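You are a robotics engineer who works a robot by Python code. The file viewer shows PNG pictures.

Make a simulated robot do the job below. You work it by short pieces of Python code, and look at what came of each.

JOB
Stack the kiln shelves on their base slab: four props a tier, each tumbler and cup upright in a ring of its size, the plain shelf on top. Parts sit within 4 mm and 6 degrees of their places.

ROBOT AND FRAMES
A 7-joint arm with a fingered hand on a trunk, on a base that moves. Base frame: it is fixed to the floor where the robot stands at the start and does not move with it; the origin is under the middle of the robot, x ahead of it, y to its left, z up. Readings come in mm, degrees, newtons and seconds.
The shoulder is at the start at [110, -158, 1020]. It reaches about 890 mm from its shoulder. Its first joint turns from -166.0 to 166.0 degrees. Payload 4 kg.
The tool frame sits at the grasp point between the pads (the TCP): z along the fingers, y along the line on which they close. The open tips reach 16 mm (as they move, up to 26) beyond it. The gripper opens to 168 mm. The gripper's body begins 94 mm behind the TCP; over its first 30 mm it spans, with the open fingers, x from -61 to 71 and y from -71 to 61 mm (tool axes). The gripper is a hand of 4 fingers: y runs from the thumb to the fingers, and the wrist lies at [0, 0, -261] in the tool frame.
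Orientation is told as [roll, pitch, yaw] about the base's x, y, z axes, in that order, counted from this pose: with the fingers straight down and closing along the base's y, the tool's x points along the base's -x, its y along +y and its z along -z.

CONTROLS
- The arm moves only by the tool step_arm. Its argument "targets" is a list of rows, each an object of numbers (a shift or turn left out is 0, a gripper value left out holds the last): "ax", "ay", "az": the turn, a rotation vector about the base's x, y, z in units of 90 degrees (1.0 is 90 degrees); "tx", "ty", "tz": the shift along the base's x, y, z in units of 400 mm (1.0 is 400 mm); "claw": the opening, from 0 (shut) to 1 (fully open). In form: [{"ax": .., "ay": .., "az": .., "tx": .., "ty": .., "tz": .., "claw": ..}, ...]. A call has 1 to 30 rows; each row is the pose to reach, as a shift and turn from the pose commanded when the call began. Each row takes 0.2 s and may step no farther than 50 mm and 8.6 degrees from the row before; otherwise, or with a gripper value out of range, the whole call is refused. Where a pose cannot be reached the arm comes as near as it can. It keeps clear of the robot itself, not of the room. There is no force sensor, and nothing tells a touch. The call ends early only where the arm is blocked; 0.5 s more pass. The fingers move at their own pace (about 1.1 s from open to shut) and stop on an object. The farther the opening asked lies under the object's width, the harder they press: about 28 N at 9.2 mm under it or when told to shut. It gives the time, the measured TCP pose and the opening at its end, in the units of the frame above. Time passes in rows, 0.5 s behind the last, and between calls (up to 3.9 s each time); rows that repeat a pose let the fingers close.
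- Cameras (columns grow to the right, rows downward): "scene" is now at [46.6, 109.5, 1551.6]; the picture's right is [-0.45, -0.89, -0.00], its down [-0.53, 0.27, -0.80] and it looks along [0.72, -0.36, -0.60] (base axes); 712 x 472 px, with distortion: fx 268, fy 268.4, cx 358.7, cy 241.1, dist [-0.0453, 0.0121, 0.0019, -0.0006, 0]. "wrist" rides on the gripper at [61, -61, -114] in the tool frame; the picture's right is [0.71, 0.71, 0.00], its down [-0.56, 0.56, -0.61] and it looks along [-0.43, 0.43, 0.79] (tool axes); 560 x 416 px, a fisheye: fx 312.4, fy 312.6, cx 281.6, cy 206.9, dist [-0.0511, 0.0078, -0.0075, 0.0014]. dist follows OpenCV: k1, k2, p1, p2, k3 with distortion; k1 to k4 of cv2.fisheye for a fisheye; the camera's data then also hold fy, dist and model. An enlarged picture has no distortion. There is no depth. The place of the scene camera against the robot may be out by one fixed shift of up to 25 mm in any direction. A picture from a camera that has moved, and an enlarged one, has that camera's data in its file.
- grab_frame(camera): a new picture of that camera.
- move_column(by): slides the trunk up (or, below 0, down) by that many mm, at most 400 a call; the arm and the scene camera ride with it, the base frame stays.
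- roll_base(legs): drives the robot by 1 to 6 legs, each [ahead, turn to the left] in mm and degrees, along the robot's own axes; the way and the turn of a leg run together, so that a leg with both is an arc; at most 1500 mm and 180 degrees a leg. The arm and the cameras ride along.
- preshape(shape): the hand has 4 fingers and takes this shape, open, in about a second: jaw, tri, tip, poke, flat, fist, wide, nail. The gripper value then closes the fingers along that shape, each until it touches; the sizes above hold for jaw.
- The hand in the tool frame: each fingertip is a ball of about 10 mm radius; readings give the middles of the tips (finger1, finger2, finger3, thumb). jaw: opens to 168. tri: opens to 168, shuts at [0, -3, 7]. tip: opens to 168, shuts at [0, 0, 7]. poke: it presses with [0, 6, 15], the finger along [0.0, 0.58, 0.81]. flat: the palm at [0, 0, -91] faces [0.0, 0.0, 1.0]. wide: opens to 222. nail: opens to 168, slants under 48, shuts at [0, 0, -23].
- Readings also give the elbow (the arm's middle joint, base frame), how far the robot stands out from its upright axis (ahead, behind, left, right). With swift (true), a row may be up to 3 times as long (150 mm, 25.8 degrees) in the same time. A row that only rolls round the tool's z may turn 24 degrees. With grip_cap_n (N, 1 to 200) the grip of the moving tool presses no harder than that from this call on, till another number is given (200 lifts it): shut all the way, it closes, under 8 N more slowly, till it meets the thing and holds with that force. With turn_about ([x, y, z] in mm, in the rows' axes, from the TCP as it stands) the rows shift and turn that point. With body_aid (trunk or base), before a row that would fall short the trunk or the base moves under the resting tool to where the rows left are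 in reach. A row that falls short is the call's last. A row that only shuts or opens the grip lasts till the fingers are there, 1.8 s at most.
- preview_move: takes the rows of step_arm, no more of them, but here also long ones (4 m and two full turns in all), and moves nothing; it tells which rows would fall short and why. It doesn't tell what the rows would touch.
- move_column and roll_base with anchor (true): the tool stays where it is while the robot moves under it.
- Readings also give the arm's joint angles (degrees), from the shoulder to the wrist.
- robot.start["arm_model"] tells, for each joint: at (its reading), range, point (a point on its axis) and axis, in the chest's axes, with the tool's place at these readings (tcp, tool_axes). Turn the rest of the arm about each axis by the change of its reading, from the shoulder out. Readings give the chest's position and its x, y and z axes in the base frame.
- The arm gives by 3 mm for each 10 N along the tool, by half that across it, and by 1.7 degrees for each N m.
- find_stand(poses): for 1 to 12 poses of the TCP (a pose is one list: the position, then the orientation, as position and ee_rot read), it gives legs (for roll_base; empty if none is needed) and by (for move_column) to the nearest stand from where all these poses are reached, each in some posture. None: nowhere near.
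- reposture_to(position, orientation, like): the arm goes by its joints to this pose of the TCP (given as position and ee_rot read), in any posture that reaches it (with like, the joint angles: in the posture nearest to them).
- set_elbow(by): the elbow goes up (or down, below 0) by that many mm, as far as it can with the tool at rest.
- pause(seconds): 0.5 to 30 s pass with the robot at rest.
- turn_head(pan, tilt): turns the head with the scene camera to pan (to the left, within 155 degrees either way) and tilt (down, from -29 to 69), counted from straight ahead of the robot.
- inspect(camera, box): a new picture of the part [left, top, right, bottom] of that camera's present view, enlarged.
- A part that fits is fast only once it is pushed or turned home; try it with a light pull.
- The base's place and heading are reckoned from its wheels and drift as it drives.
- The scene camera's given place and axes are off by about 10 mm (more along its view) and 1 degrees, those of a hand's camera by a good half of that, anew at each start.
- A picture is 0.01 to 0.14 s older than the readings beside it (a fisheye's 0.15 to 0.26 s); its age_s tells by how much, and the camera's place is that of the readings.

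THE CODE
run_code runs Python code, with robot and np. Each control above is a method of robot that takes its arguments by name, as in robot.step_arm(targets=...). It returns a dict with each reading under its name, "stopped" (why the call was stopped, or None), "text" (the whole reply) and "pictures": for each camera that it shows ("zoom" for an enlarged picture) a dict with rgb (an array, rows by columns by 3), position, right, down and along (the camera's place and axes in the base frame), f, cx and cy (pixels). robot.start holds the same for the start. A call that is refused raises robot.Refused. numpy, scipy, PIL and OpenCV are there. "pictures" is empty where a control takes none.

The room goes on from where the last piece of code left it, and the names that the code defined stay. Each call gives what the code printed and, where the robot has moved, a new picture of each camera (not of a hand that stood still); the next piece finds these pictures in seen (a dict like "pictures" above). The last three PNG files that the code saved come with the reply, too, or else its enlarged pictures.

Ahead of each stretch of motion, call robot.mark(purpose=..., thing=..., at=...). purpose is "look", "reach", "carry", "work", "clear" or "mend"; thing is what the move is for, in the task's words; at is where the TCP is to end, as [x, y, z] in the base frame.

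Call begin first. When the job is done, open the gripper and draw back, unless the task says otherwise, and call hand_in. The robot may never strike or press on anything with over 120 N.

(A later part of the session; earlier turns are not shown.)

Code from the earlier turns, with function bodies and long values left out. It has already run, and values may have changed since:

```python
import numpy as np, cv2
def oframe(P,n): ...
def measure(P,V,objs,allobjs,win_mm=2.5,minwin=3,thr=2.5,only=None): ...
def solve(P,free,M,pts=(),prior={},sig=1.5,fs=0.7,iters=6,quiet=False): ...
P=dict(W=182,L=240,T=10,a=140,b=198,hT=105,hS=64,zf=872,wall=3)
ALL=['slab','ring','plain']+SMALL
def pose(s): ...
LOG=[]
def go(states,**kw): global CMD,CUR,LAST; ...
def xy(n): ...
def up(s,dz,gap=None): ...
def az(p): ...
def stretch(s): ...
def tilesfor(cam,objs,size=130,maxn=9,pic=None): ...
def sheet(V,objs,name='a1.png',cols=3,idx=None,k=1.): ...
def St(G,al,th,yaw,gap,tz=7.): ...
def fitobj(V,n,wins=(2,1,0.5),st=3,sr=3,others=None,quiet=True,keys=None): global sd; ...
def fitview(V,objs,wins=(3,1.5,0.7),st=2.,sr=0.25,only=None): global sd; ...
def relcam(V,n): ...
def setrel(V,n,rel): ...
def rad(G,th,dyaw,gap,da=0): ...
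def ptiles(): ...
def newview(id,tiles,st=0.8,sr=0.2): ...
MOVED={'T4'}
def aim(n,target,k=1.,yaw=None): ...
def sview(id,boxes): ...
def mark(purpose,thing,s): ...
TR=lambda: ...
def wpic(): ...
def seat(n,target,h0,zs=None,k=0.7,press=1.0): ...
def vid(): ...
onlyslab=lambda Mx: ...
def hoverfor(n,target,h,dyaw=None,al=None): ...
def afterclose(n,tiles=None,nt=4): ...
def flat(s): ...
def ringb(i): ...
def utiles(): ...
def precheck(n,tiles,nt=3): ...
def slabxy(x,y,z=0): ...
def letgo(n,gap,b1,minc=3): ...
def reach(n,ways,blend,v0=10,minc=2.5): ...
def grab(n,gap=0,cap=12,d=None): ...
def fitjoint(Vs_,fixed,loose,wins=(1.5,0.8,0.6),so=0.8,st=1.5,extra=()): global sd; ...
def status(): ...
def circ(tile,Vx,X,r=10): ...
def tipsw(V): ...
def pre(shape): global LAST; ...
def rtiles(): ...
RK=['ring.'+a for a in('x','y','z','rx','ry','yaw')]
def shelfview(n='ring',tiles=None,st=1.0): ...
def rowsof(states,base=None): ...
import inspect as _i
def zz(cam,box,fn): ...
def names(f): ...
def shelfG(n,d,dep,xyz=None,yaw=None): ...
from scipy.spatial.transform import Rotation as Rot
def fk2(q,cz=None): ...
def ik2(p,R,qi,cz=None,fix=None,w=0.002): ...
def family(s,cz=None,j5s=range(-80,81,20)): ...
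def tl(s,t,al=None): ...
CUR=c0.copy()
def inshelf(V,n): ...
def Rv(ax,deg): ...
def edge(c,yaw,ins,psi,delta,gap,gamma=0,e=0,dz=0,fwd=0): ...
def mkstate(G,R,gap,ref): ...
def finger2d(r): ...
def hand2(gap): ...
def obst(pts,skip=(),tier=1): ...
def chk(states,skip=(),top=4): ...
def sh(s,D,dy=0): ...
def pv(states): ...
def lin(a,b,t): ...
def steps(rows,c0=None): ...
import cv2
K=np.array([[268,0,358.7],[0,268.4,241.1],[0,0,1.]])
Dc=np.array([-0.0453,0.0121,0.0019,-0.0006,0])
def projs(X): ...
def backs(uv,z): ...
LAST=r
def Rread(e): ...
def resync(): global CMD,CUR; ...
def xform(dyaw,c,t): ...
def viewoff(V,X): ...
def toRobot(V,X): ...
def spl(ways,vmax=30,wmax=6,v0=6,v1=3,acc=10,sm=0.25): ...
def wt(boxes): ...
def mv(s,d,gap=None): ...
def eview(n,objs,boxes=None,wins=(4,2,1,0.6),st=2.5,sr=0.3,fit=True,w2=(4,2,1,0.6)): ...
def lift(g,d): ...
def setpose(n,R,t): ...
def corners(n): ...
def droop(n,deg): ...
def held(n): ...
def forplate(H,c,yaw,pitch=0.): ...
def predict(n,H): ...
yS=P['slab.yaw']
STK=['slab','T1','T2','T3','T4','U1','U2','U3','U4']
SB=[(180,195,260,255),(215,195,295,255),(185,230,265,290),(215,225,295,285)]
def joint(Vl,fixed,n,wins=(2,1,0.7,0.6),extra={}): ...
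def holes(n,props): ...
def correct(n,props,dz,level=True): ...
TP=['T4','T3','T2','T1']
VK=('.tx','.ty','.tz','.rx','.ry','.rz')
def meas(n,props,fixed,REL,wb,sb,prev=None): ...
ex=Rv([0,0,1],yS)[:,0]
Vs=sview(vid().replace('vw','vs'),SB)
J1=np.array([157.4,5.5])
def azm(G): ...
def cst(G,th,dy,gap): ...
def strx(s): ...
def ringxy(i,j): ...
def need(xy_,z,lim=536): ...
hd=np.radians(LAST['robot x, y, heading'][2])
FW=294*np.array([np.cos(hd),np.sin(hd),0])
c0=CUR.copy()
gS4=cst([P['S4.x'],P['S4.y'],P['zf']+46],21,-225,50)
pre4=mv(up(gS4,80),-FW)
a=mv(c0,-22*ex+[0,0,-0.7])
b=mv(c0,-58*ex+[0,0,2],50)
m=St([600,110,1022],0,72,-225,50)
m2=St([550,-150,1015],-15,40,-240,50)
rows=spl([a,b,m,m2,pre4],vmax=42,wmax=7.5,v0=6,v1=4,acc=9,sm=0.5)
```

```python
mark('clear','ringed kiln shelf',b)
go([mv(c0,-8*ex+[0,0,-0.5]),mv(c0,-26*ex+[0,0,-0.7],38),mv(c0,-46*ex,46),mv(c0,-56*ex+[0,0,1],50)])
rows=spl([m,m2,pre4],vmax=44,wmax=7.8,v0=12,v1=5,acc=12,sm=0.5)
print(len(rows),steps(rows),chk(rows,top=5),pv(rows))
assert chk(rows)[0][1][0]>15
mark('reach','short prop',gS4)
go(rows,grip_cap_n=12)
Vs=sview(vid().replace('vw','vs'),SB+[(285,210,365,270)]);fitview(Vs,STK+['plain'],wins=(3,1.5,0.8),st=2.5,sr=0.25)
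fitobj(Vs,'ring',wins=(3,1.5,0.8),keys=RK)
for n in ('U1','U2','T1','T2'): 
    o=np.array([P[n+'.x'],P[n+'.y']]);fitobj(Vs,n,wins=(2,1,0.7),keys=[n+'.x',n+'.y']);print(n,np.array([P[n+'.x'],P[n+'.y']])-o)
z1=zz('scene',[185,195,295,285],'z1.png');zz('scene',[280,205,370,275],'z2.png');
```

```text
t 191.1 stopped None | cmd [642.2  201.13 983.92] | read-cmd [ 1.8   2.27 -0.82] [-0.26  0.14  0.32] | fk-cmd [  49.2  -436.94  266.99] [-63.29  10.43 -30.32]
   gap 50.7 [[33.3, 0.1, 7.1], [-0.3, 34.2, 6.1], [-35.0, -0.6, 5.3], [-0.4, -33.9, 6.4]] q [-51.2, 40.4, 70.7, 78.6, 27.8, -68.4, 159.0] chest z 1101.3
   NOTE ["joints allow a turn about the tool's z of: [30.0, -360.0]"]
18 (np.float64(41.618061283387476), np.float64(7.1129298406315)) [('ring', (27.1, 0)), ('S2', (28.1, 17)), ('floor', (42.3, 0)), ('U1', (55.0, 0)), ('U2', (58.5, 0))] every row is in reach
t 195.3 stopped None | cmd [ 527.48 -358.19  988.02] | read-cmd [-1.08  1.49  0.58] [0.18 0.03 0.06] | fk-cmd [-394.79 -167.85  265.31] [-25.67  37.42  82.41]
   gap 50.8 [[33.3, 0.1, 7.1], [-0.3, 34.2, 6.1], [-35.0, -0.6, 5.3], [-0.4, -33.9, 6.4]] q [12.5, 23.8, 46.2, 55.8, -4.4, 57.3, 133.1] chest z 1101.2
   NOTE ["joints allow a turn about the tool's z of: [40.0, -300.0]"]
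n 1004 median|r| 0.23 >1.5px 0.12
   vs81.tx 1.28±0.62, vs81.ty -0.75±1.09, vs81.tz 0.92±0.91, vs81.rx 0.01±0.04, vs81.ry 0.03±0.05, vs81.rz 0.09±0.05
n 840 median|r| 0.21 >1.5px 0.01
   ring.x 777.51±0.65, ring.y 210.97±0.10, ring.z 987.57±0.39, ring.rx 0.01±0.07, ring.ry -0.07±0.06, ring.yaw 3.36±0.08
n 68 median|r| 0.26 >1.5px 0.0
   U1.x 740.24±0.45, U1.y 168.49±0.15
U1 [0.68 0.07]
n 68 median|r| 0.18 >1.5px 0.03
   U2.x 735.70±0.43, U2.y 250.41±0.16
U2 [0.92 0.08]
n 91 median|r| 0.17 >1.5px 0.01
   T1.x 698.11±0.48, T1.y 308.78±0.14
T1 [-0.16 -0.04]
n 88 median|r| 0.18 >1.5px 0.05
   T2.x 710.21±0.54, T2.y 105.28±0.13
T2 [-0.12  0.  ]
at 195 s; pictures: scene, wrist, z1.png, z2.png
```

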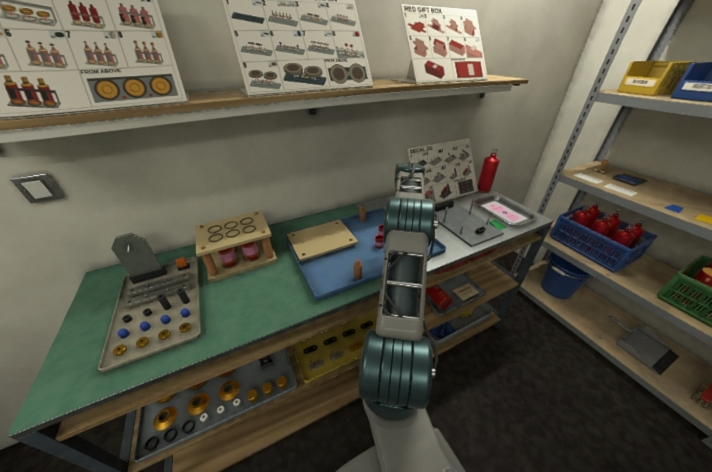

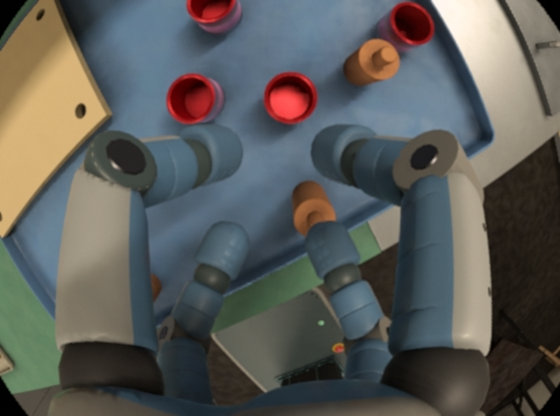

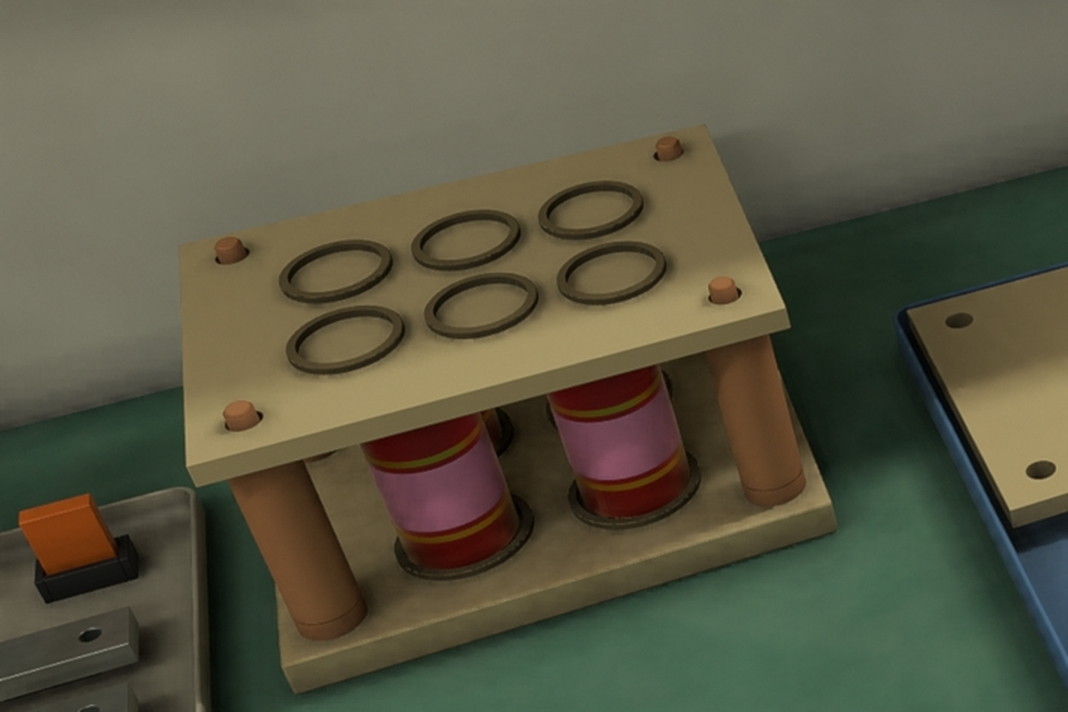

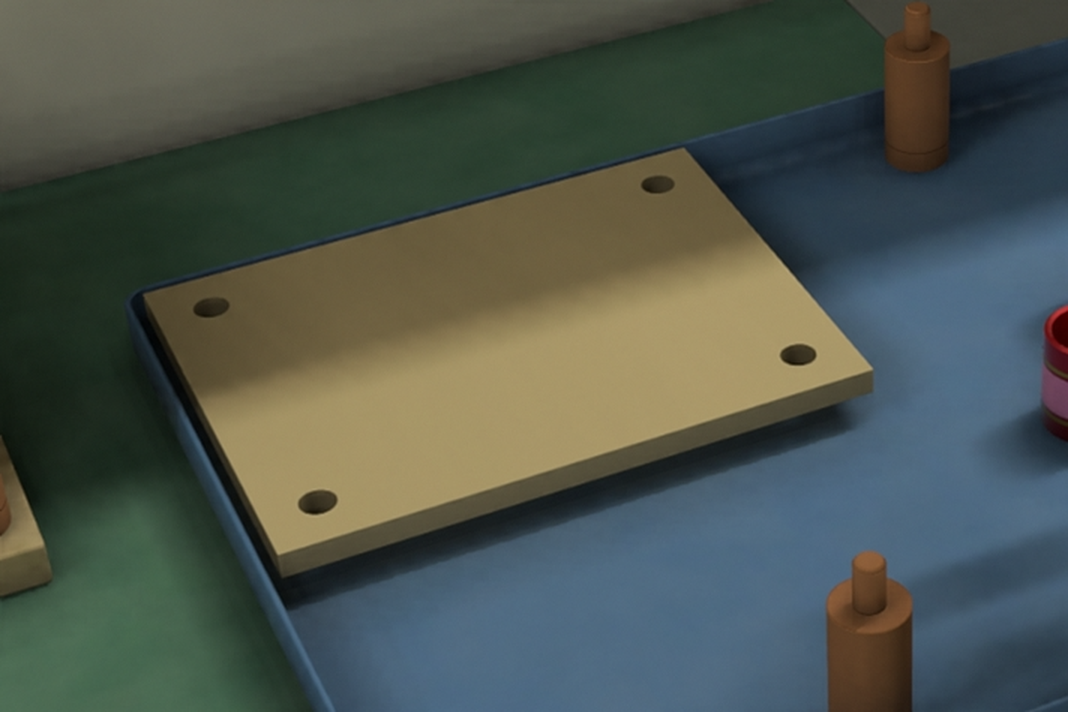

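```python
P['ring.x'],P['ring.y'],P['ring.z'],P['ring.yaw'],P['ring.rx'],P['ring.ry']=777.1,210.95,987.85,3.36,0.,0.
def drive(legs,anchor=False):
    global LAST
    r=robot.roll_base(legs=legs,anchor=anchor);LAST=r;LOG.append((CUR.copy(),{k:v for k,v in r.items() if k!='pictures'}))
    print(r['t'],r['stopped'],r['position'],r['robot x, y, heading'],r['chest position'],r['joint angles']);resync();return r
drive([[294,0]])
SN=[(140,235,250,345),(205,225,315,335),(300,255,400,345),(340,300,440,390)]
Vs=sview(vid().replace('vw','vs'),SN)
z=zz('scene',[130,200,330,360],'z1.png')
```

```text
197.4 None [825.0, -341.9, 989.0] [98.6, 2.5, 2.6] [98.8, -0.0, 1101.4] [12.4, 23.9, 46.2, 55.8, -4.3, 57.2, 133.1]
at 197 s; pictures: scene, wrist, z1.png
```

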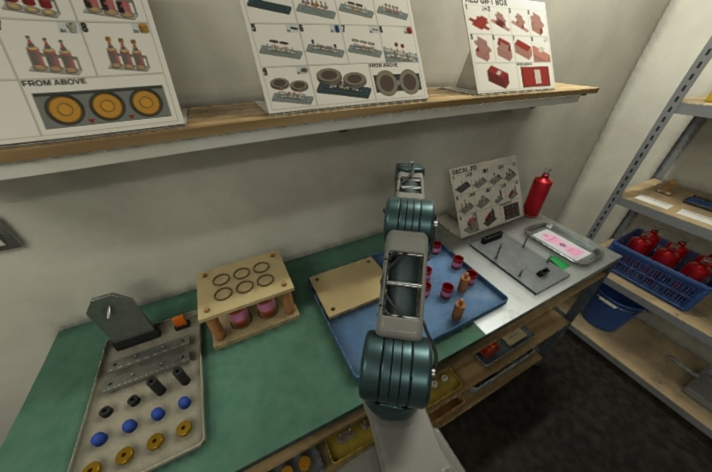

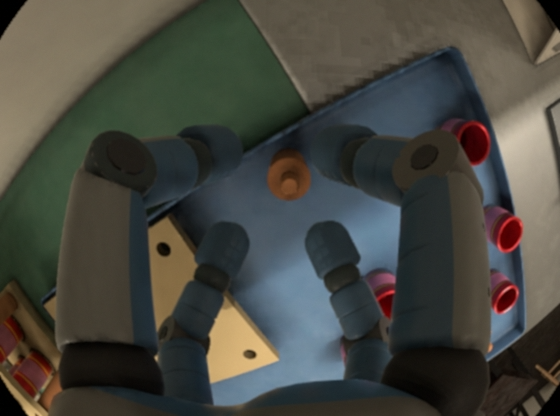

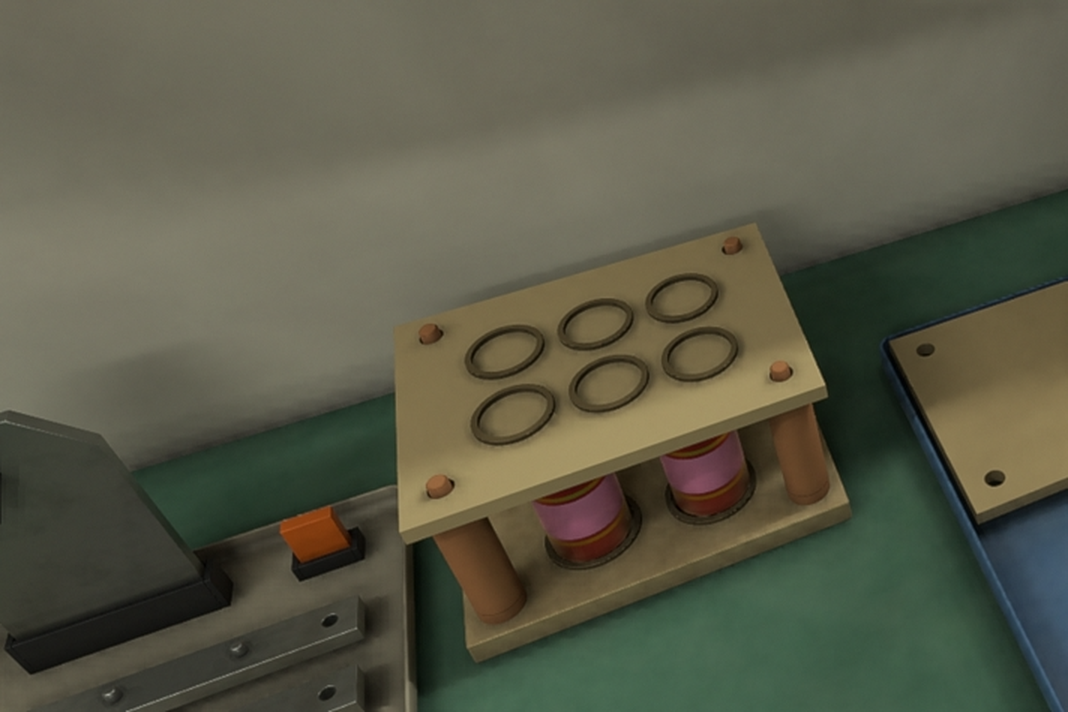

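```python
SN=[(185,245,265,305),(225,245,305,305),(195,295,305,355),(300,255,390,325),(415,235,485,325)]
Vs=sview(vid().replace('vw','vs'),SN)
fitview(Vs,['ring','slab','T1','T2','U1','U2','plain','C2','C3','S2','S3','C6','C1'],wins=(8,4,2,1,0.8),st=8,sr=0.5)
Xs=[(P['S4.x'],P['S4.y'],900),(P['slab.x'],P['slab.y'],988)]
for X in Xs: q,rr=toRobot(Vs,X);print('scene',(q-X).round(2),rr.round(2))
V=newview(vid(),wt([(230,120,350,240),(130,200,290,380),(420,100,550,260),(440,200,560,330)]),st=8,sr=0.5)
fitview(V,['S4','plain','C1','C2','C3'],wins=(8,4,2,1,0.6),st=8,sr=0.5)
for X in Xs: q,rr=toRobot(V,X);print('wrist',(q-X).round(2),rr.round(2))
sheet(Vs,['ring','slab','T1','T2','U1','U2','plain','C2','C3','S2','S3','C6','C1'],'a1.png',cols=3)
sheet(V,['S4','plain','C1','C2','C3'],'a2.png',cols=2)
```

```text
n 2208 median|r| 0.26 >1.5px 0.06
   vs83.tx 1.67±0.37, vs83.ty -1.99±0.42, vs83.tz 1.56±0.36, vs83.rx 0.05±0.02, vs83.ry 0.16±0.03, vs83.rz 0.19±0.02
scene [-1.16 -1.48  1.5 ] [-0.17 -0.14 -0.13]
scene [-0.11 -1.11 -0.26] [-0.17 -0.14 -0.13]
n 151 median|r| 0.18 >1.5px 0.03
   vw84.tx 3.28±0.38, vw84.ty 1.05±0.57, vw84.tz -2.42±0.76, vw84.rx 0.05±0.17, vw84.ry 0.13±0.10, vw84.rz 0.37±0.05
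wrist [-3.66 -1.34  2.47] [-0.14  0.13 -0.35]
wrist [-0.07 -0.84  1.18] [-0.14  0.13 -0.35]
at 197 s; pictures: a2.png
```

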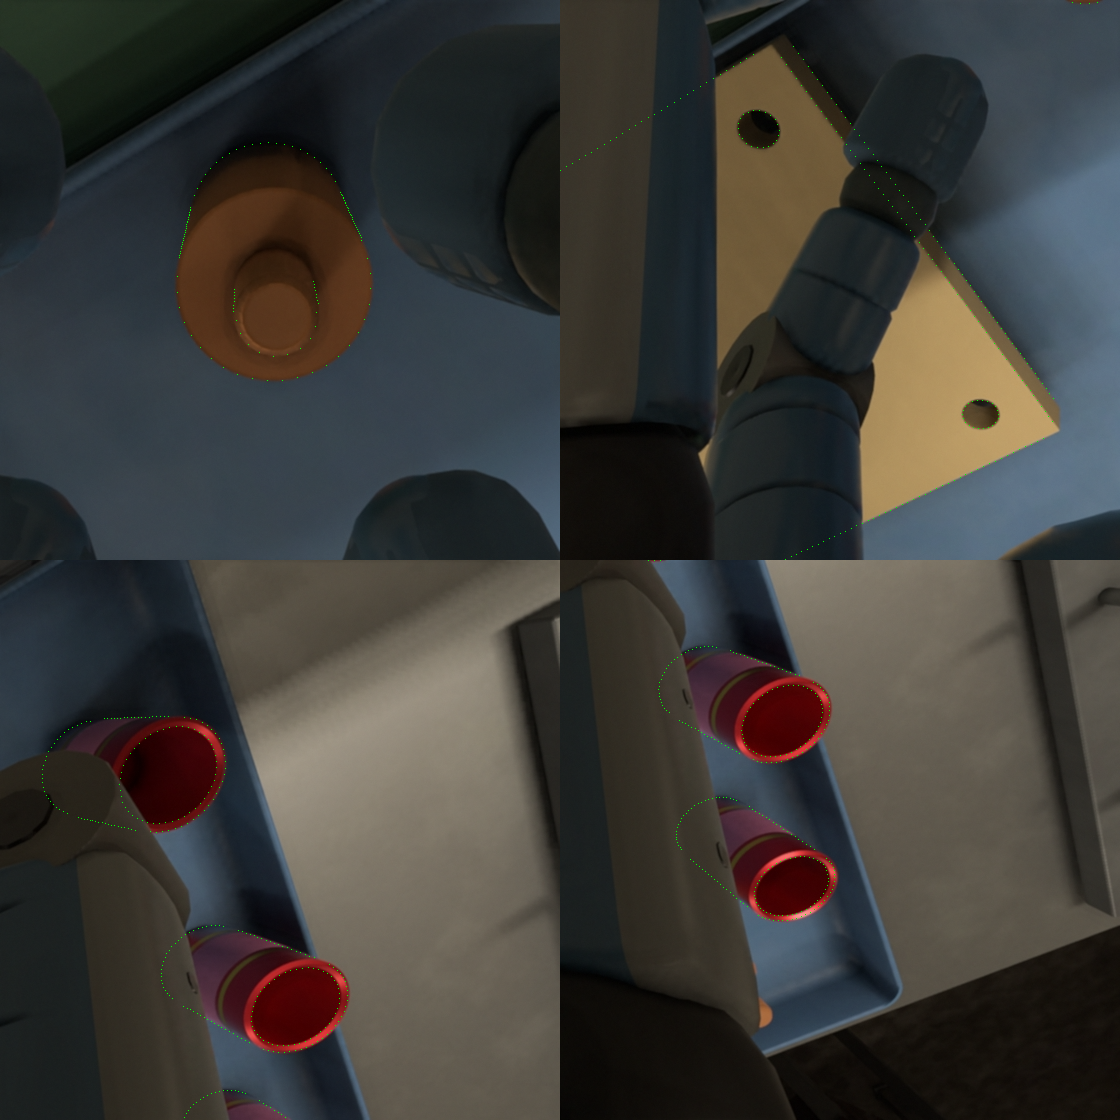

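```python
xform(-0.15,(800,-70),(-1.0,-1.3))
cp=np.array(LAST['chest position']);J1=cp[:2]+60*np.array(LAST['chest axes'][0][:2]);print(J1)
CT=np.array([64.2,-60.9,-111.9])
def gripw(V):
    Ra,Ca,_,_=viewoff(V,None);return Ca+pose(CUR)[1]@(np.array([0,0,7.])-CT)
def DIM(n): return {'S':(15,60.4),'C':(19.2,45.7)}[n[0]]
def chk2(states,skip=(),hold=None,top=5,sub=3,start=None):
    L=[CUR if start is None else start]+list(np.atleast_2d(states));best={}
    for i,(a,b) in enumerate(zip(L[:-1],L[1:])):
        for t in np.arange(1,sub+1)/sub:
            s=lin(a,b,t);p,R=pose(s)
            Hh=hand2(max(s[6],10) if hold is None else 2*DIM(hold[0])[0]-4);W=np.c_[Hh[:,:3]@R.T+p,Hh[:,3]]
            o=obst(W,tuple(skip)+((hold[0],) if hold else ()))
            if hold:
                n,H_=hold;rr,hh=DIM(n);Ro=R@H_[0];to=s[:3]+R@H_[1]
                pts=np.array([[rr*np.cos(a_),rr*np.sin(a_),z] for a_ in np.arange(12)*np.pi/6 for z in(0,hh/2,hh)])@Ro.T+to
                for k,v in obst(np.c_[pts,np.zeros(len(pts))],tuple(skip)+(n,)).items(): o['~'+k]=v
            w=p-261*R[:,2];o['lamp']=np.hypot(max(750-w[0],0),max(1385-w[2],0))-45
            for k,v in o.items():
                if k not in best or v<best[k][0]: best[k]=(round(float(v),1),i)
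    return sorted(best.items(),key=lambda kv:kv[1][0])[:top]
def run(rows,purpose,thing,end,minc,rep=2,skip=(),hold=None,ign=(),**kw):
    c=[x for x in chk2(rows,skip,hold,top=9) if x[0] not in ign];st=steps(rows);pr=pv(rows)
    print(len(rows),np.round(st,1),c[:5],pr,'stretch',round(max(strx(s) for s in rows)))
    assert c[0][1][0]>=minc and st[0]<49.5 and st[1]<8.55 and pr.startswith('every'),'not run'
    if purpose: mark(purpose,thing,end)
    rows=np.vstack([rows]+[rows[-1]]*rep)
    return go(rows,**kw)
def trayobjs(): return [n for n in ALL if n not in MOVED and n!='slab']
def pcheck(n):
    objs=trayobjs()
    V=newview(vid(),wt([(215,85,345,215),(210,170,350,310)])+tilesfor('wrist',[o for o in objs if o!=n],140,4,pic=wpic()),st=1.5,sr=0.2)
    fitview(V,objs,wins=(3,1.5,0.7),st=1.5,sr=0.2)
    o=np.array([P[n+'.x'],P[n+'.y']]);fitobj(V,n,wins=(3,1.5,0.6),keys=[n+'.x',n+'.y'])
    o2=np.array([P[n+'.x'],P[n+'.y']]);g=gripw(V);d=o2-g[:2]
    print('object-map',(o2-o).round(2),'object-fingers',d.round(2),'grip height',round(g[2]-P['zf'],1))
    sheet(V,[n],'a1.png',cols=2,idx=[0,1])
    return V,d
gS=cst([P['S4.x'],P['S4.y'],P['zf']+46],21,-225,54)
rows=spl([up(gS,45),gS],vmax=28,v0=8,v1=3,acc=8)
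run(rows,'reach','short prop',gS,5,rep=1)
V,d=pcheck('S4')
```

```text
[158.74   2.72]
6 [21.   0.2] [('S4', (11.1, 5)), ('floor', (26.9, 5)), ('plain', (52.0, 5)), ('C4', (53.5, 5)), ('C1', (93.1, 5))] every row is in reach stretch 505
t 199.1 stopped None | cmd [ 819.43 -345.7   908.02] | read-cmd [ 1.47 -1.   -0.62] [0.34 0.18 0.15] | fk-cmd [-346.29 -187.97  278.16] [-27.36  28.14  84.82]
   gap 54.8 [[35.7, 0.5, 6.9], [-0.4, 36.5, 7.0], [-37.2, 0.0, 6.4], [0.2, -37.3, 6.9]] q [10.6, 26.9, 51.2, 63.4, -3.9, 44.6, 131.0] chest z 1101.4
   NOTE ["joints allow a turn about the tool's z of: [40.0, -310.0]"]
n 274 median|r| 0.35 >1.5px 0.08
   vw85.tx -3.02±0.15, vw85.ty 0.34±0.09, vw85.tz 0.98±0.13, vw85.rx 0.10±0.02, vw85.ry -0.05±0.06, vw85.rz 0.09±0.03
n 74 median|r| 0.2 >1.5px 0.07
   S4.x 821.65±0.07, S4.y -346.87±0.05
object-map [ 0. -0.] object-fingers [-0.76  0.36] grip height 44.4
at 199 s; pictures: scene, wrist, a1.png
```

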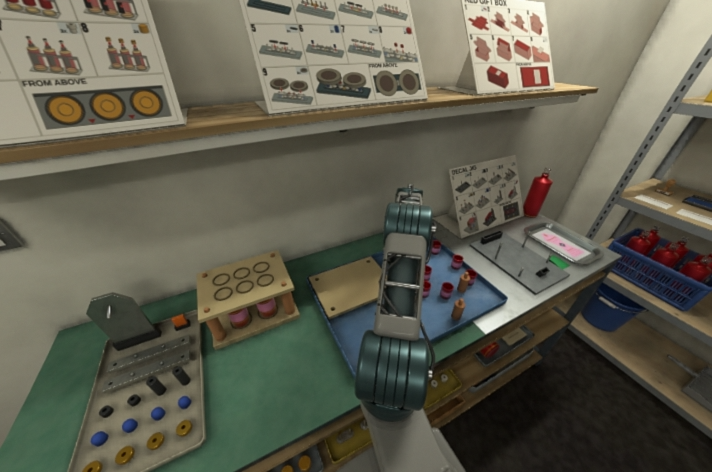

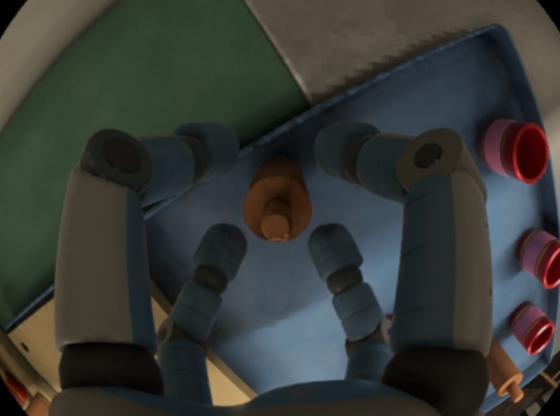

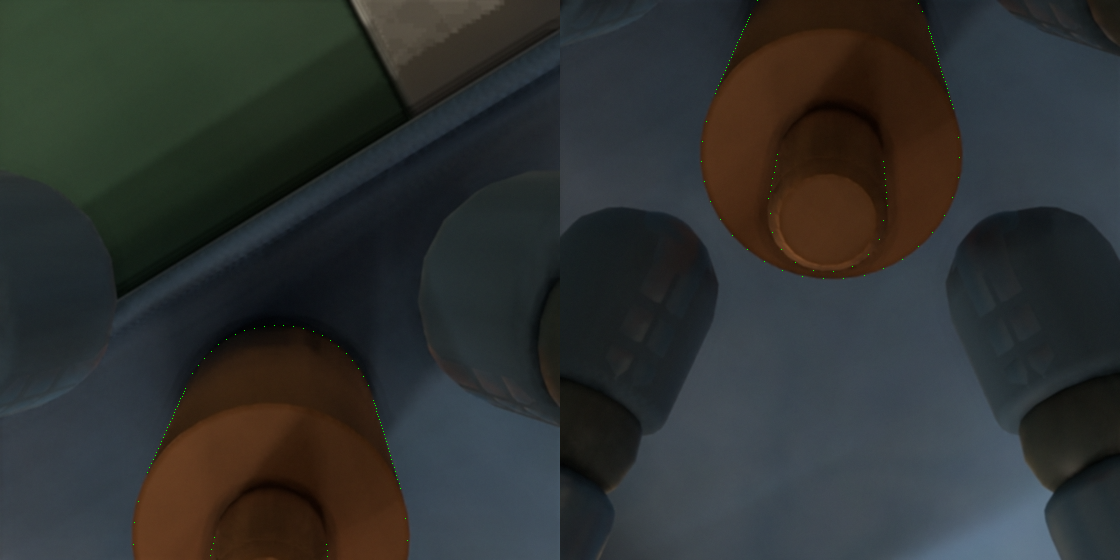

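```python
def OK5(n): return [n+k for k in('.x','.y','.z','.rx','.ry')]
HT=[(215,85,345,215),(210,170,350,310)]
def close(n,gap,cap,d):
    s=CUR.copy();rows=[]
    if np.linalg.norm(d)>1.2: s[:2]+=0.8*d;rows.append(s.copy())
    s[6]=gap;rows.append(s)
    go(rows,grip_cap_n=cap)
    MOVED.add(n);P.setdefault(n+'.z',P['zf']);P.setdefault(n+'.rx',0.);P.setdefault(n+'.ry',0.)
    objs=trayobjs()
    V=newview(vid(),wt(HT)+tilesfor('wrist',objs,140,4,pic=wpic()),st=1.5,sr=0.2)
    fitview(V,objs,wins=(3,1.5,0.7),st=1.5,sr=0.2)
    fitobj(V,n,wins=(3,1.5,0.6),keys=OK5(n))
    print('grip point - object',(gripw(V)-oframe(P,n)[1]).round(1))
    return V,relcam(V,n)
def upright(n,target,dyaw=None,H_=None):
    H_=held(n) if H_ is None else H_;Rt=pose(CUR)[1];ax=(Rt@H_[0])[:,2]
    v=np.cross(ax,[0,0,1]);Rc=Rot.from_rotvec(v).as_matrix()
    if dyaw is None: dyaw=azm(target)-CUR[3]
    R2=Rv([0,0,1],dyaw)@Rc@Rt;ref=CUR.copy();ref[3]+=dyaw;ref[5]+=dyaw
    return mkstate(np.array(target)-R2@H_[1],R2,CUR[6],ref)
n='S4'
V,REL=close(n,0,12,d)
sheet(V,[n],'a1.png',cols=2,idx=[0,1])
ZR=P['ring.z']
tgt=np.array([P['T4.x'],P['T4.y'],ZR])
H_=held(n);hv=upright(n,tgt+[0,0,15]);print(hv)
w1=up(CUR,45);w2=lin(CUR,hv,.3);w2[:3]=[770,-150,1025];w3=lin(CUR,hv,.6);w3[:3]=[770,40,1058];w4=lin(CUR,hv,.92);w4[:3]=hv[:3]+[-15,-45,6]
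rows=spl([w1,w2,w3,w4,hv],vmax=46,v0=6,v1=3,acc=10,sm=0.8)
print(len(rows),steps(rows),chk2(rows[1:],hold=(n,H_),start=rows[0],top=8),pv(rows),max(strx(s) for s in rows))
```

```text
t 201.4 stopped None | cmd [ 819.43 -345.7   908.02] | read-cmd [ 1.97 -0.7  -0.62] [0.32 0.27 0.13] | fk-cmd [-347.   -188.22  278.06] [-27.13  28.22  84.74]
   gap 26.6 [[21.7, -0.4, 6.9], [0.5, 22.4, 7.1], [-22.2, 0.3, 5.7], [-0.3, -21.8, 7.1]] q [10.7, 26.7, 51.4, 63.1, -3.8, 44.9, 131.1] chest z 1101.4
   NOTE ["joints allow a turn about the tool's z of: [40.0, -310.0]"]
n 263 median|r| 0.45 >1.5px 0.1
   vw86.tx -1.55±0.22, vw86.ty -0.07±0.54, vw86.tz 0.17±0.31, vw86.rx 0.10±0.06, vw86.ry -0.14±0.08, vw86.rz 0.09±0.05
n 31 median|r| 0.35 >1.5px 0.1
   S4.x 822.26±0.53, S4.y -346.87±0.46, S4.z 857.12±0.69, S4.rx -0.29±0.37, S4.ry -0.26±0.47
grip point - object [ 0.7 -0.5 42.7]
[ 842.49  314.94 1047.21   24.94   20.64 -200.45    0.      7.  ]
20 (np.float64(45.596892799056036), np.float64(3.7417130395814207)) [('~T4', (8.5, 17)), ('~ring', (15.0, 18)), ('~floor', (18.5, 0)), ('lamp', (35.7, 15)), ('T4', (39.2, 18)), ('ring', (43.9, 18)), ('~T3', (46.5, 12)), ('~U4', (47.0, 16))] every row is in reach 529.7821222632117
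at 201 s; pictures: scene, wrist, a1.png
```

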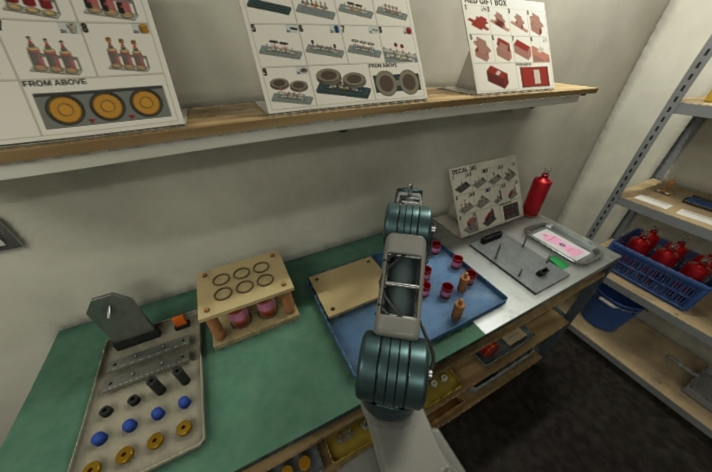

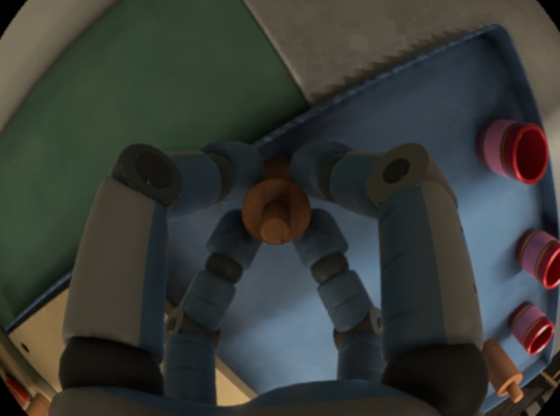

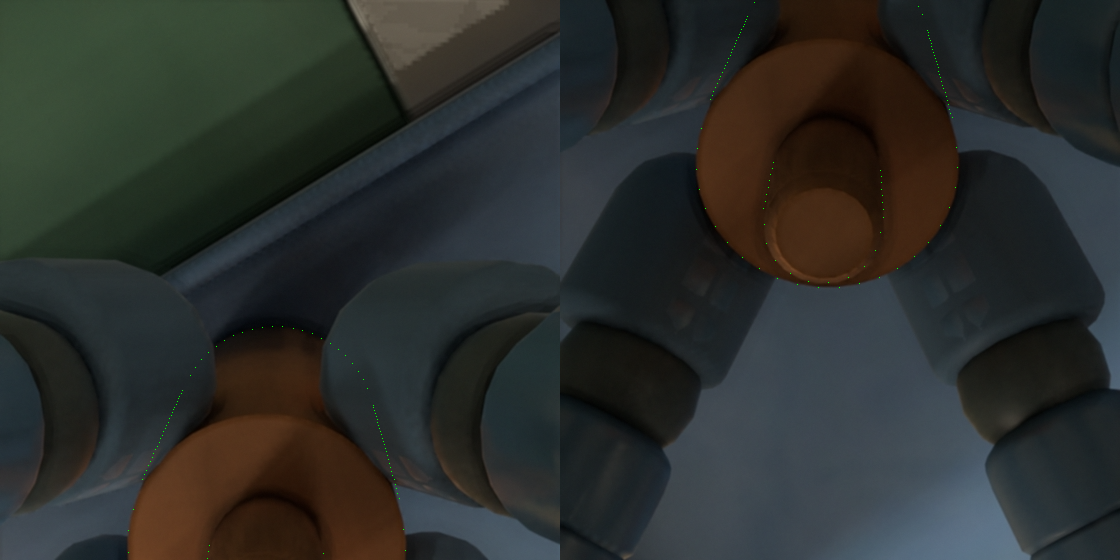

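```python
P[n+'.z']=P['zf']+0.2
fitobj(V,n,wins=(2,1,0.6),keys=[n+k for k in('.x','.y','.rx','.ry')]);REL=relcam(V,n)
H_=held(n);hv=upright(n,tgt+[0,0,15]);w4[:3]=hv[:3]+[-15,-45,6]
rows=spl([w1,w2,w3,w4,hv],vmax=46,v0=6,v1=3,acc=10,sm=0.8)
run(rows,'carry','short prop',up(hv,-15),5,hold=(n,H_),ign=('~floor',))
predict(n,H_) if n+'.yaw' in P else None
zz('scene',[165,205,275,315],'z1.png');
```

```text
n 31 median|r| 0.74 >1.5px 0.26
   S4.x 822.80±0.56, S4.y -346.62±0.46, S4.rx -0.44±0.41, S4.ry -1.43±0.51
20 [45.6  3.7] [('~T4', (8.6, 18)), ('~ring', (15.0, 19)), ('floor', (34.1, 0)), ('lamp', (34.3, 16)), ('T4', (40.6, 19))] every row is in reach stretch 536
t 206.5 stopped None | cmd [ 840.89  314.09 1055.26] | read-cmd [ 2.41 -0.09 -0.46] [ 0.26  0.09 -0.08] | fk-cmd [-144.41 -446.37  255.24] [-48.27   7.71  78.49]
   gap 25.9 [[21.0, 0.4, 5.6], [-0.3, 22.1, 6.9], [-22.2, 0.3, 5.7], [-0.3, -21.8, 7.1]] q [-25.5, 5.0, 45.5, 43.5, -1.1, 71.4, 134.7] chest z 1101.4
   NOTE ["joints allow a turn about the tool's z of: [30.0, -340.0]"]
at 206 s; pictures: scene, wrist, z1.png
```

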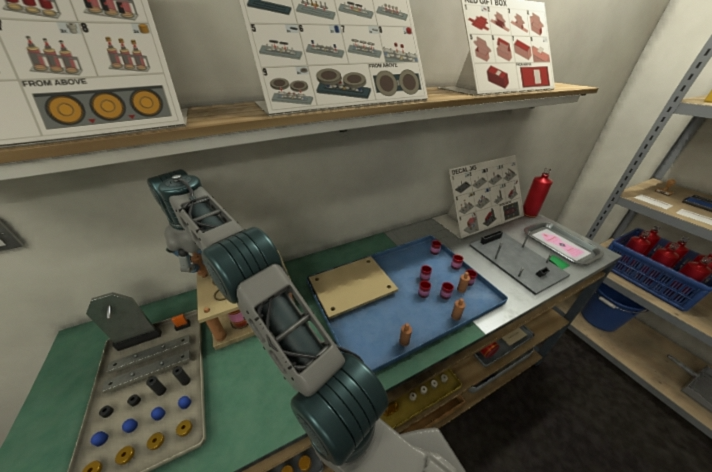

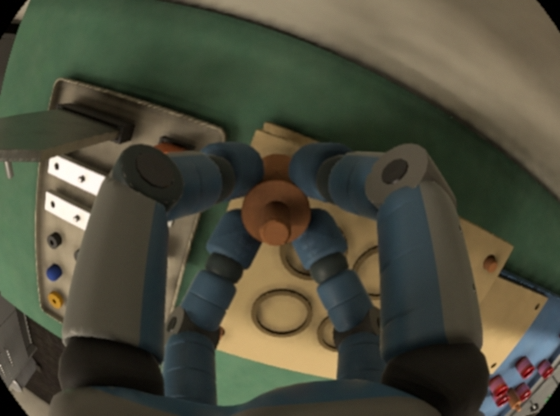

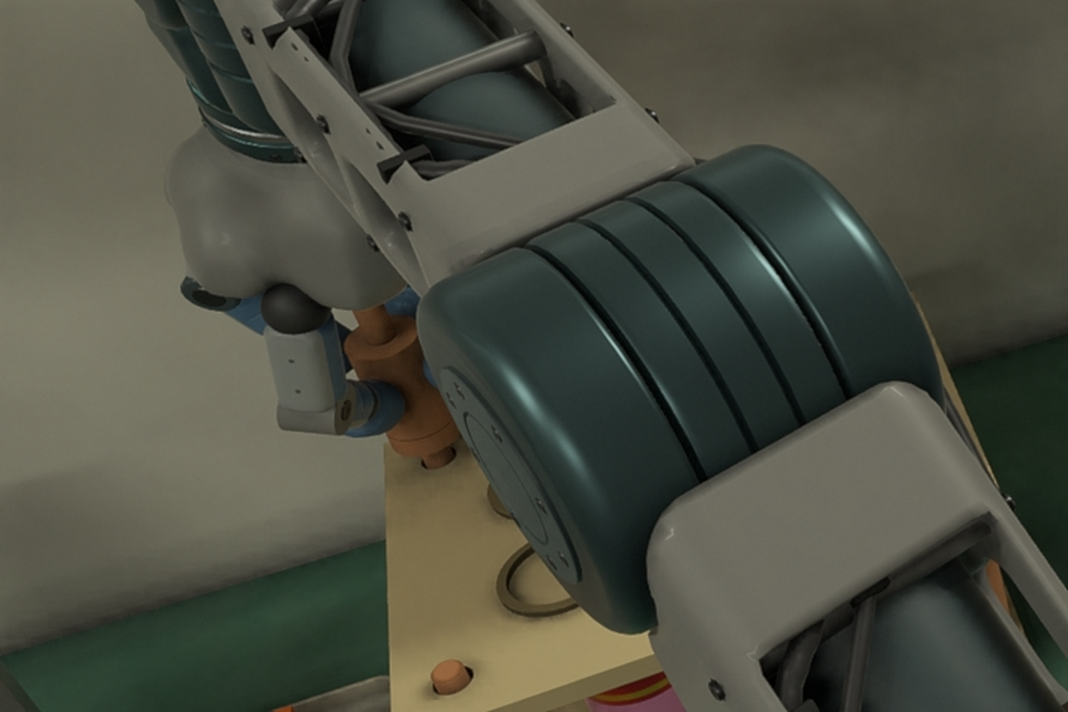

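```python
PLACED=[]
def sproj(X):
    pp=seen['scene'];Rc=np.array([pp['right'],pp['down'],pp['along']])
    d=(np.atleast_2d(X).astype(float)-pp['position'])@Rc.T
    return cv2.projectPoints(d,np.zeros(3),np.zeros(3),K,Dc)[0][:,0]
def sbox(X,w=60,h=42):
    u=sproj(X)[0];return tuple(int(round(v)) for v in (u[0]-w/2,u[1]-h/2,u[0]+w/2,u[1]+h/2))
def joint2(Vl,fixed,n,keys,wins=(2,1.5,1,0.7,0.6),pri={},sprior=None):
    for w in wins:
        M=[];cnt=[]
        for V_ in Vl:
            m=list(measure(P,V_,fixed+[n],ALL,win_mm=w));M+=m
            cnt.append(sum(len(x['t']) for x in measure(P,V_,[n],ALL,win_mm=w)) if w==wins[-1] else 0)
        free=keys+[V_['id']+s for V_ in Vl for s in VK]
        pr={V_['id']+s:(0.,2.0 if s[1]=='t' else .2) for V_ in Vl for s in VK};pr.update(pri)
        if sprior is not None and len(Vl)>1: pr.update({Vl[1]['id']+s:(sprior[s],.6 if s[1]=='t' else .06) for s in VK})
        out=solve(P,free,M,prior=pr,quiet=(w!=wins[-1]))
    print({k:round(float(P[k]),2) for k in keys},'edge pts',cnt);return out
SPR={k:P['vs83'+k] for k in VK}
Vq=sview(vid().replace('vw','vs'),[(300,255,400,325),(385,310,430,355),(415,235,485,325),(190,280,240,345)])
fitview(Vq,['ring','slab','T1','plain','C2','C3','C4','C5','S1','S2','S3','C6','C1'],wins=(3,1.5,0.8),st=2,sr=0.2)
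SPR={k:P[Vq['id']+k] for k in VK}
def hov(n,REL,tgt,scene=True,show=True,prev=None):
    fixed=['ring','T1','T2','T3','T4']+PLACED
    V=newview(vid(),wt(HT)+tilesfor('wrist',['ring'],130,5,pic=wpic()),st=1.5,sr=0.2)
    if prev is not None:
        for k in VK: P[V['id']+k]=P[prev['id']+k]
    setrel(V,n,REL);fitview(V,fixed,wins=(4,2,1,0.6),st=2,sr=0.2);setrel(V,n,REL)
    z0=P[n+'.z'];Vl=[V]
    fitobj(V,n,wins=(3,1.5,0.7),keys=[n+k for k in('.x','.y','.rx','.ry')])
    if scene:
        c=oframe(P,n)[1];Vs=sview(vid().replace('vw','vs'),[sbox(c+[0,0,25]),sbox([P['ring.x']-30,c[1]*.5+P['ring.y']*.5,988],100,70)])
        for k in VK: P[Vs['id']+k]=SPR[k]
        Vl.append(Vs)
    joint2(Vl,fixed,n,OK5(n),pri={n+'.z':(z0,0.7)},sprior=SPR)
    R,t=oframe(P,n);print('offset from target',(t-tgt).round(2),'tilt',round(P[n+'.rx'],1),round(P[n+'.ry'],1))
    if show:
        sheet(V,[n]+fixed,'a1.png',cols=4)
        if scene: sheet(Vs,[n]+fixed,'a2.png',cols=2)
    return V,relcam(V,n)
V,REL=hov(n,REL,tgt)
```

```text
n 1400 median|r| 0.26 >1.5px 0.05
   vs87.tx -0.88±0.49, vs87.ty -1.39±0.60, vs87.tz 1.57±0.40, vs87.rx 0.04±0.03, vs87.ry 0.11±0.04, vs87.rz 0.01±0.02
n 168 median|r| 0.33 >1.5px 0.08
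   vw88.tx -0.88±0.34, vw88.ty -0.72±0.60, vw88.tz -0.27±0.45, vw88.rx -0.06±0.14, vw88.ry -0.00±0.10, vw88.rz 0.01±0.09
n 37 median|r| 0.39 >1.5px 0.24
   S4.x 843.95±0.45, S4.y 315.44±0.49, S4.rx 0.78±0.43, S4.ry -1.14±0.40
n 532 median|r| 0.34 >1.5px 0.09
{'S4.x': 844.1, 'S4.y': 315.55, 'S4.z': 1002.31, 'S4.rx': 0.96, 'S4.ry': -1.29} edge pts [37, 44]
offset from target [ 1.53  0.14 14.46] tilt 1.0 -1.3
at 206 s; pictures: a2.png
```

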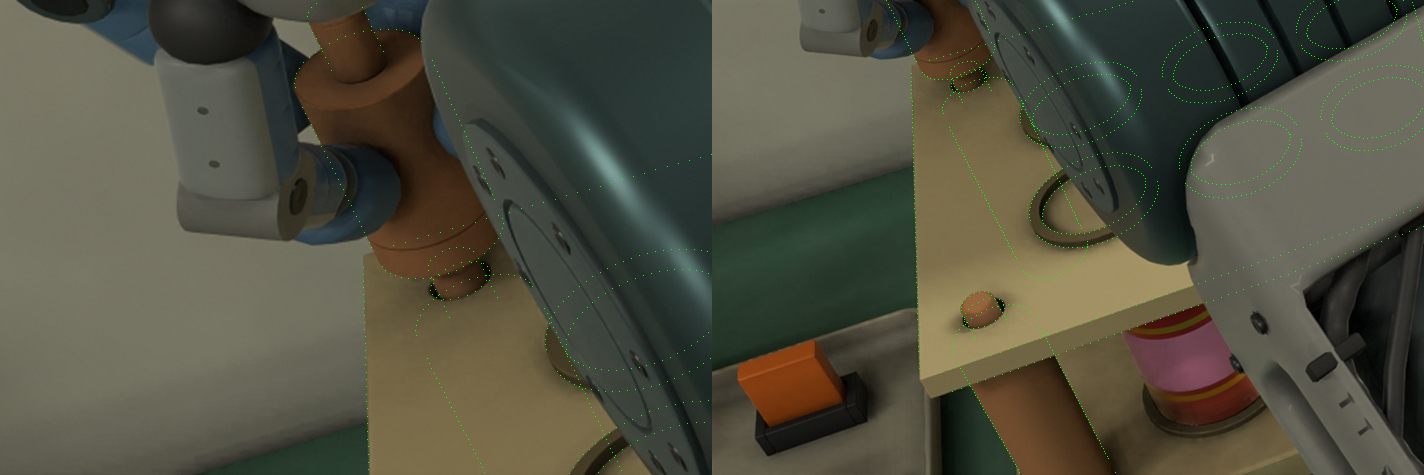

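```python
def setdown(n,tgt,zs=(11,8,4.5,1.5),press=0.8):
    s=upright(n,tgt,0.)
    rows=np.array([up(s,z) for z in zs]+[up(s,-press)]*2)
    print('change',(up(s,P[n+'.z']-tgt[2])-CUR).round(2)[:6])
    return go(rows)
setdown(n,tgt)
V,REL=hov(n,REL,tgt,prev=V)
```

```text
change [-0.48  0.64  0.01 -1.1  -1.56  0.06]
t 208.2 stopped None | cmd [ 840.55  314.84 1040.08] | read-cmd [ 2.25  1.16 -0.38] [-0.13 -0.12 -0.07] | fk-cmd [-137.48 -443.41  261.73] [-44.55   7.79  79.66]
   gap 25.2 [[21.0, 0.4, 5.6], [-0.3, 22.1, 6.9], [-22.2, 0.3, 5.7], [-0.3, -21.8, 7.1]] q [-26.2, 4.9, 47.9, 41.7, 2.0, 72.4, 132.3] chest z 1101.4
   NOTE ["joints allow a turn about the tool's z of: [40.0, -340.0]"]
n 173 median|r| 0.36 >1.5px 0.09
   vw90.tx -1.00±0.28, vw90.ty -0.65±0.47, vw90.tz -1.55±0.33, vw90.rx -0.02±0.11, vw90.ry -0.02±0.08, vw90.rz 0.02±0.08
n 35 median|r| 0.56 >1.5px 0.29
   S4.x 842.72±0.46, S4.y 315.52±0.48, S4.rx -0.71±0.42, S4.ry -0.38±0.40
n 499 median|r| 0.35 >1.5px 0.1
{'S4.x': 842.58, 'S4.y': 315.46, 'S4.z': 988.52, 'S4.rx': -0.76, 'S4.ry': -0.29} edge pts [35, 40]
offset from target [0.01 0.05 0.67] tilt -0.8 -0.3
at 208 s; pictures: scene, wrist, a2.png
```

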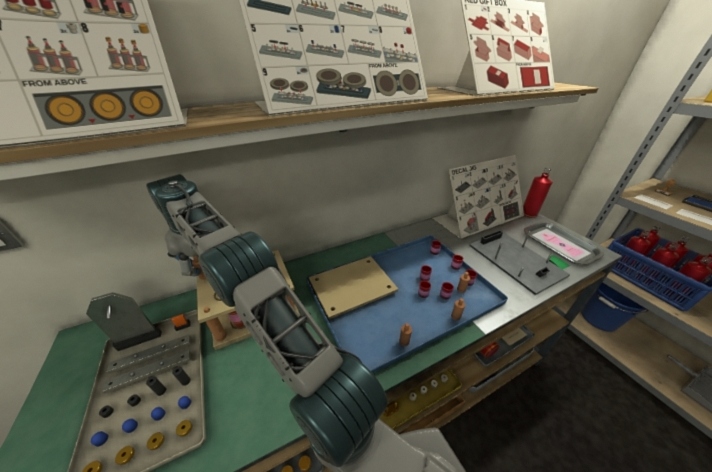

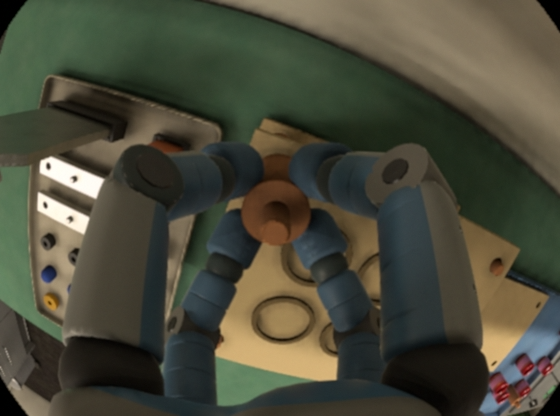

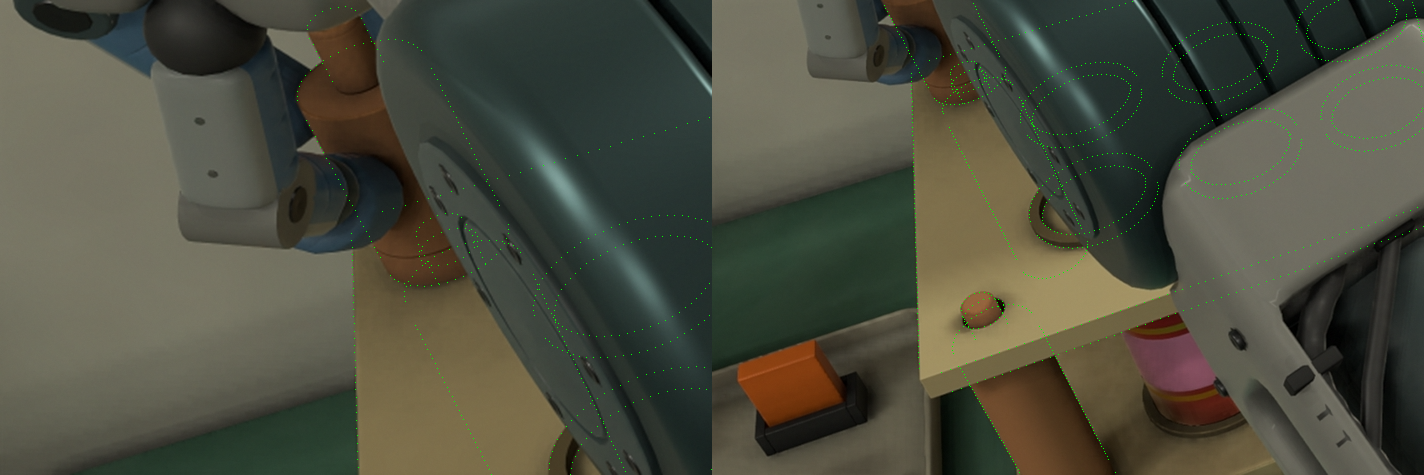

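```python
def seated(n):
    P[n+'.z']=ZR;P[n+'.rx']=P[n+'.ry']=0.
    if n not in PLACED: PLACED.append(n)
def release(n,gap,dz,db,thing,dth=0,minc=3):
    seated(n);s=CUR.copy();s[6]=gap;a=np.radians(s[3]);u=np.array([np.cos(a),np.sin(a),0])
    e=mv(s,np.array([0,0,dz])-db*u);e[4]+=dth
    rows=np.array([s]+[lin(s,e,t) for t in (.15,.5,.85,1)])
    c=chk2(rows,start=s);print(c,steps(rows),pv(rows));assert c[0][1][0]>=minc
    mark('clear',thing,e);return go(rows)
release(n,64,36,42,'short prop')
n='S2'
gS=cst([P[n+'.x'],P[n+'.y'],P['zf']+46],16,-225,54)
w1=lin(CUR,gS,.25);w1[:3]=[720,130,1050];w2=lin(CUR,gS,.75);w2[:3]=[540,-240,1000]
rows=spl([w1,w2,up(gS,52),gS],vmax=47,v0=14,v1=3,acc=11,sm=0.7)
run(rows,'reach','short prop',gS,6,rep=1)
V,d=pcheck(n)
zz('scene',[175,225,305,335],'z1.png');
```

```text
[('S4', (8.7, 2)), ('lamp', (19.7, 4)), ('ring', (26.4, 0)), ('T4', (35.5, 0)), ('U4', (55.8, 0))] (np.float64(19.36104336031509), np.float64(1.5804397977187916e-14)) every row is in reach
t 210.5 stopped None | cmd [ 801.81  298.63 1076.08] | read-cmd [ 2.99  1.17 -0.18] [-0.13 -0.12 -0.07] | fk-cmd [-149.11 -403.26  235.73] [-43.81   6.84  80.57]
   gap 62.8 [[42.5, 0.2, 6.8], [0.4, 42.2, 7.6], [-41.2, 0.0, 7.2], [0.6, -41.8, 6.5]] q [-27.8, 6.9, 33.7, 58.5, 1.3, 69.7, 132.5] chest z 1101.4
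   NOTE ["joints allow a turn about the tool's z of: [40.0, -300.0]"]
20 [47.1  5.8] [('S2', (11.4, 18)), ('S4', (18.3, 0)), ('lamp', (21.2, 0)), ('C6', (23.8, 19)), ('floor', (29.1, 19))] every row is in reach stretch 500
t 215.2 stopped None | cmd [ 488.32 -364.37  908.21] | read-cmd [ 1.38  0.17 -1.91] [0.14 0.05 0.  ] | fk-cmd [-165.67  -32.7   188.72] [-20.6  16.1  86.3]
   gap 53.7 [[37.7, 0.0, 6.8], [-0.1, 37.0, 5.7], [-36.7, 0.2, 7.4], [-0.2, -36.3, 7.5]] q [18.6, 50.9, 10.4, 129.6, -5.7, 24.9, 119.2] chest z 1101.7
   NOTE ["joints allow a turn about the tool's z of: [50.0, -310.0]"]
n 425 median|r| 0.42 >1.5px 0.09
   vw92.tx -2.47±0.21, vw92.ty -1.31±0.13, vw92.tz 0.08±0.12, vw92.rx 0.05±0.04, vw92.ry 0.07±0.07, vw92.rz 0.01±0.03
n 84 median|r| 0.22 >1.5px 0.15
   S2.x 489.62±0.05, S2.y -365.84±0.06
object-map [ 0.01 -0.03] object-fingers [0.51 1.5 ] grip height 43.0
at 215 s; pictures: scene, wrist, a1.png, z1.png
```

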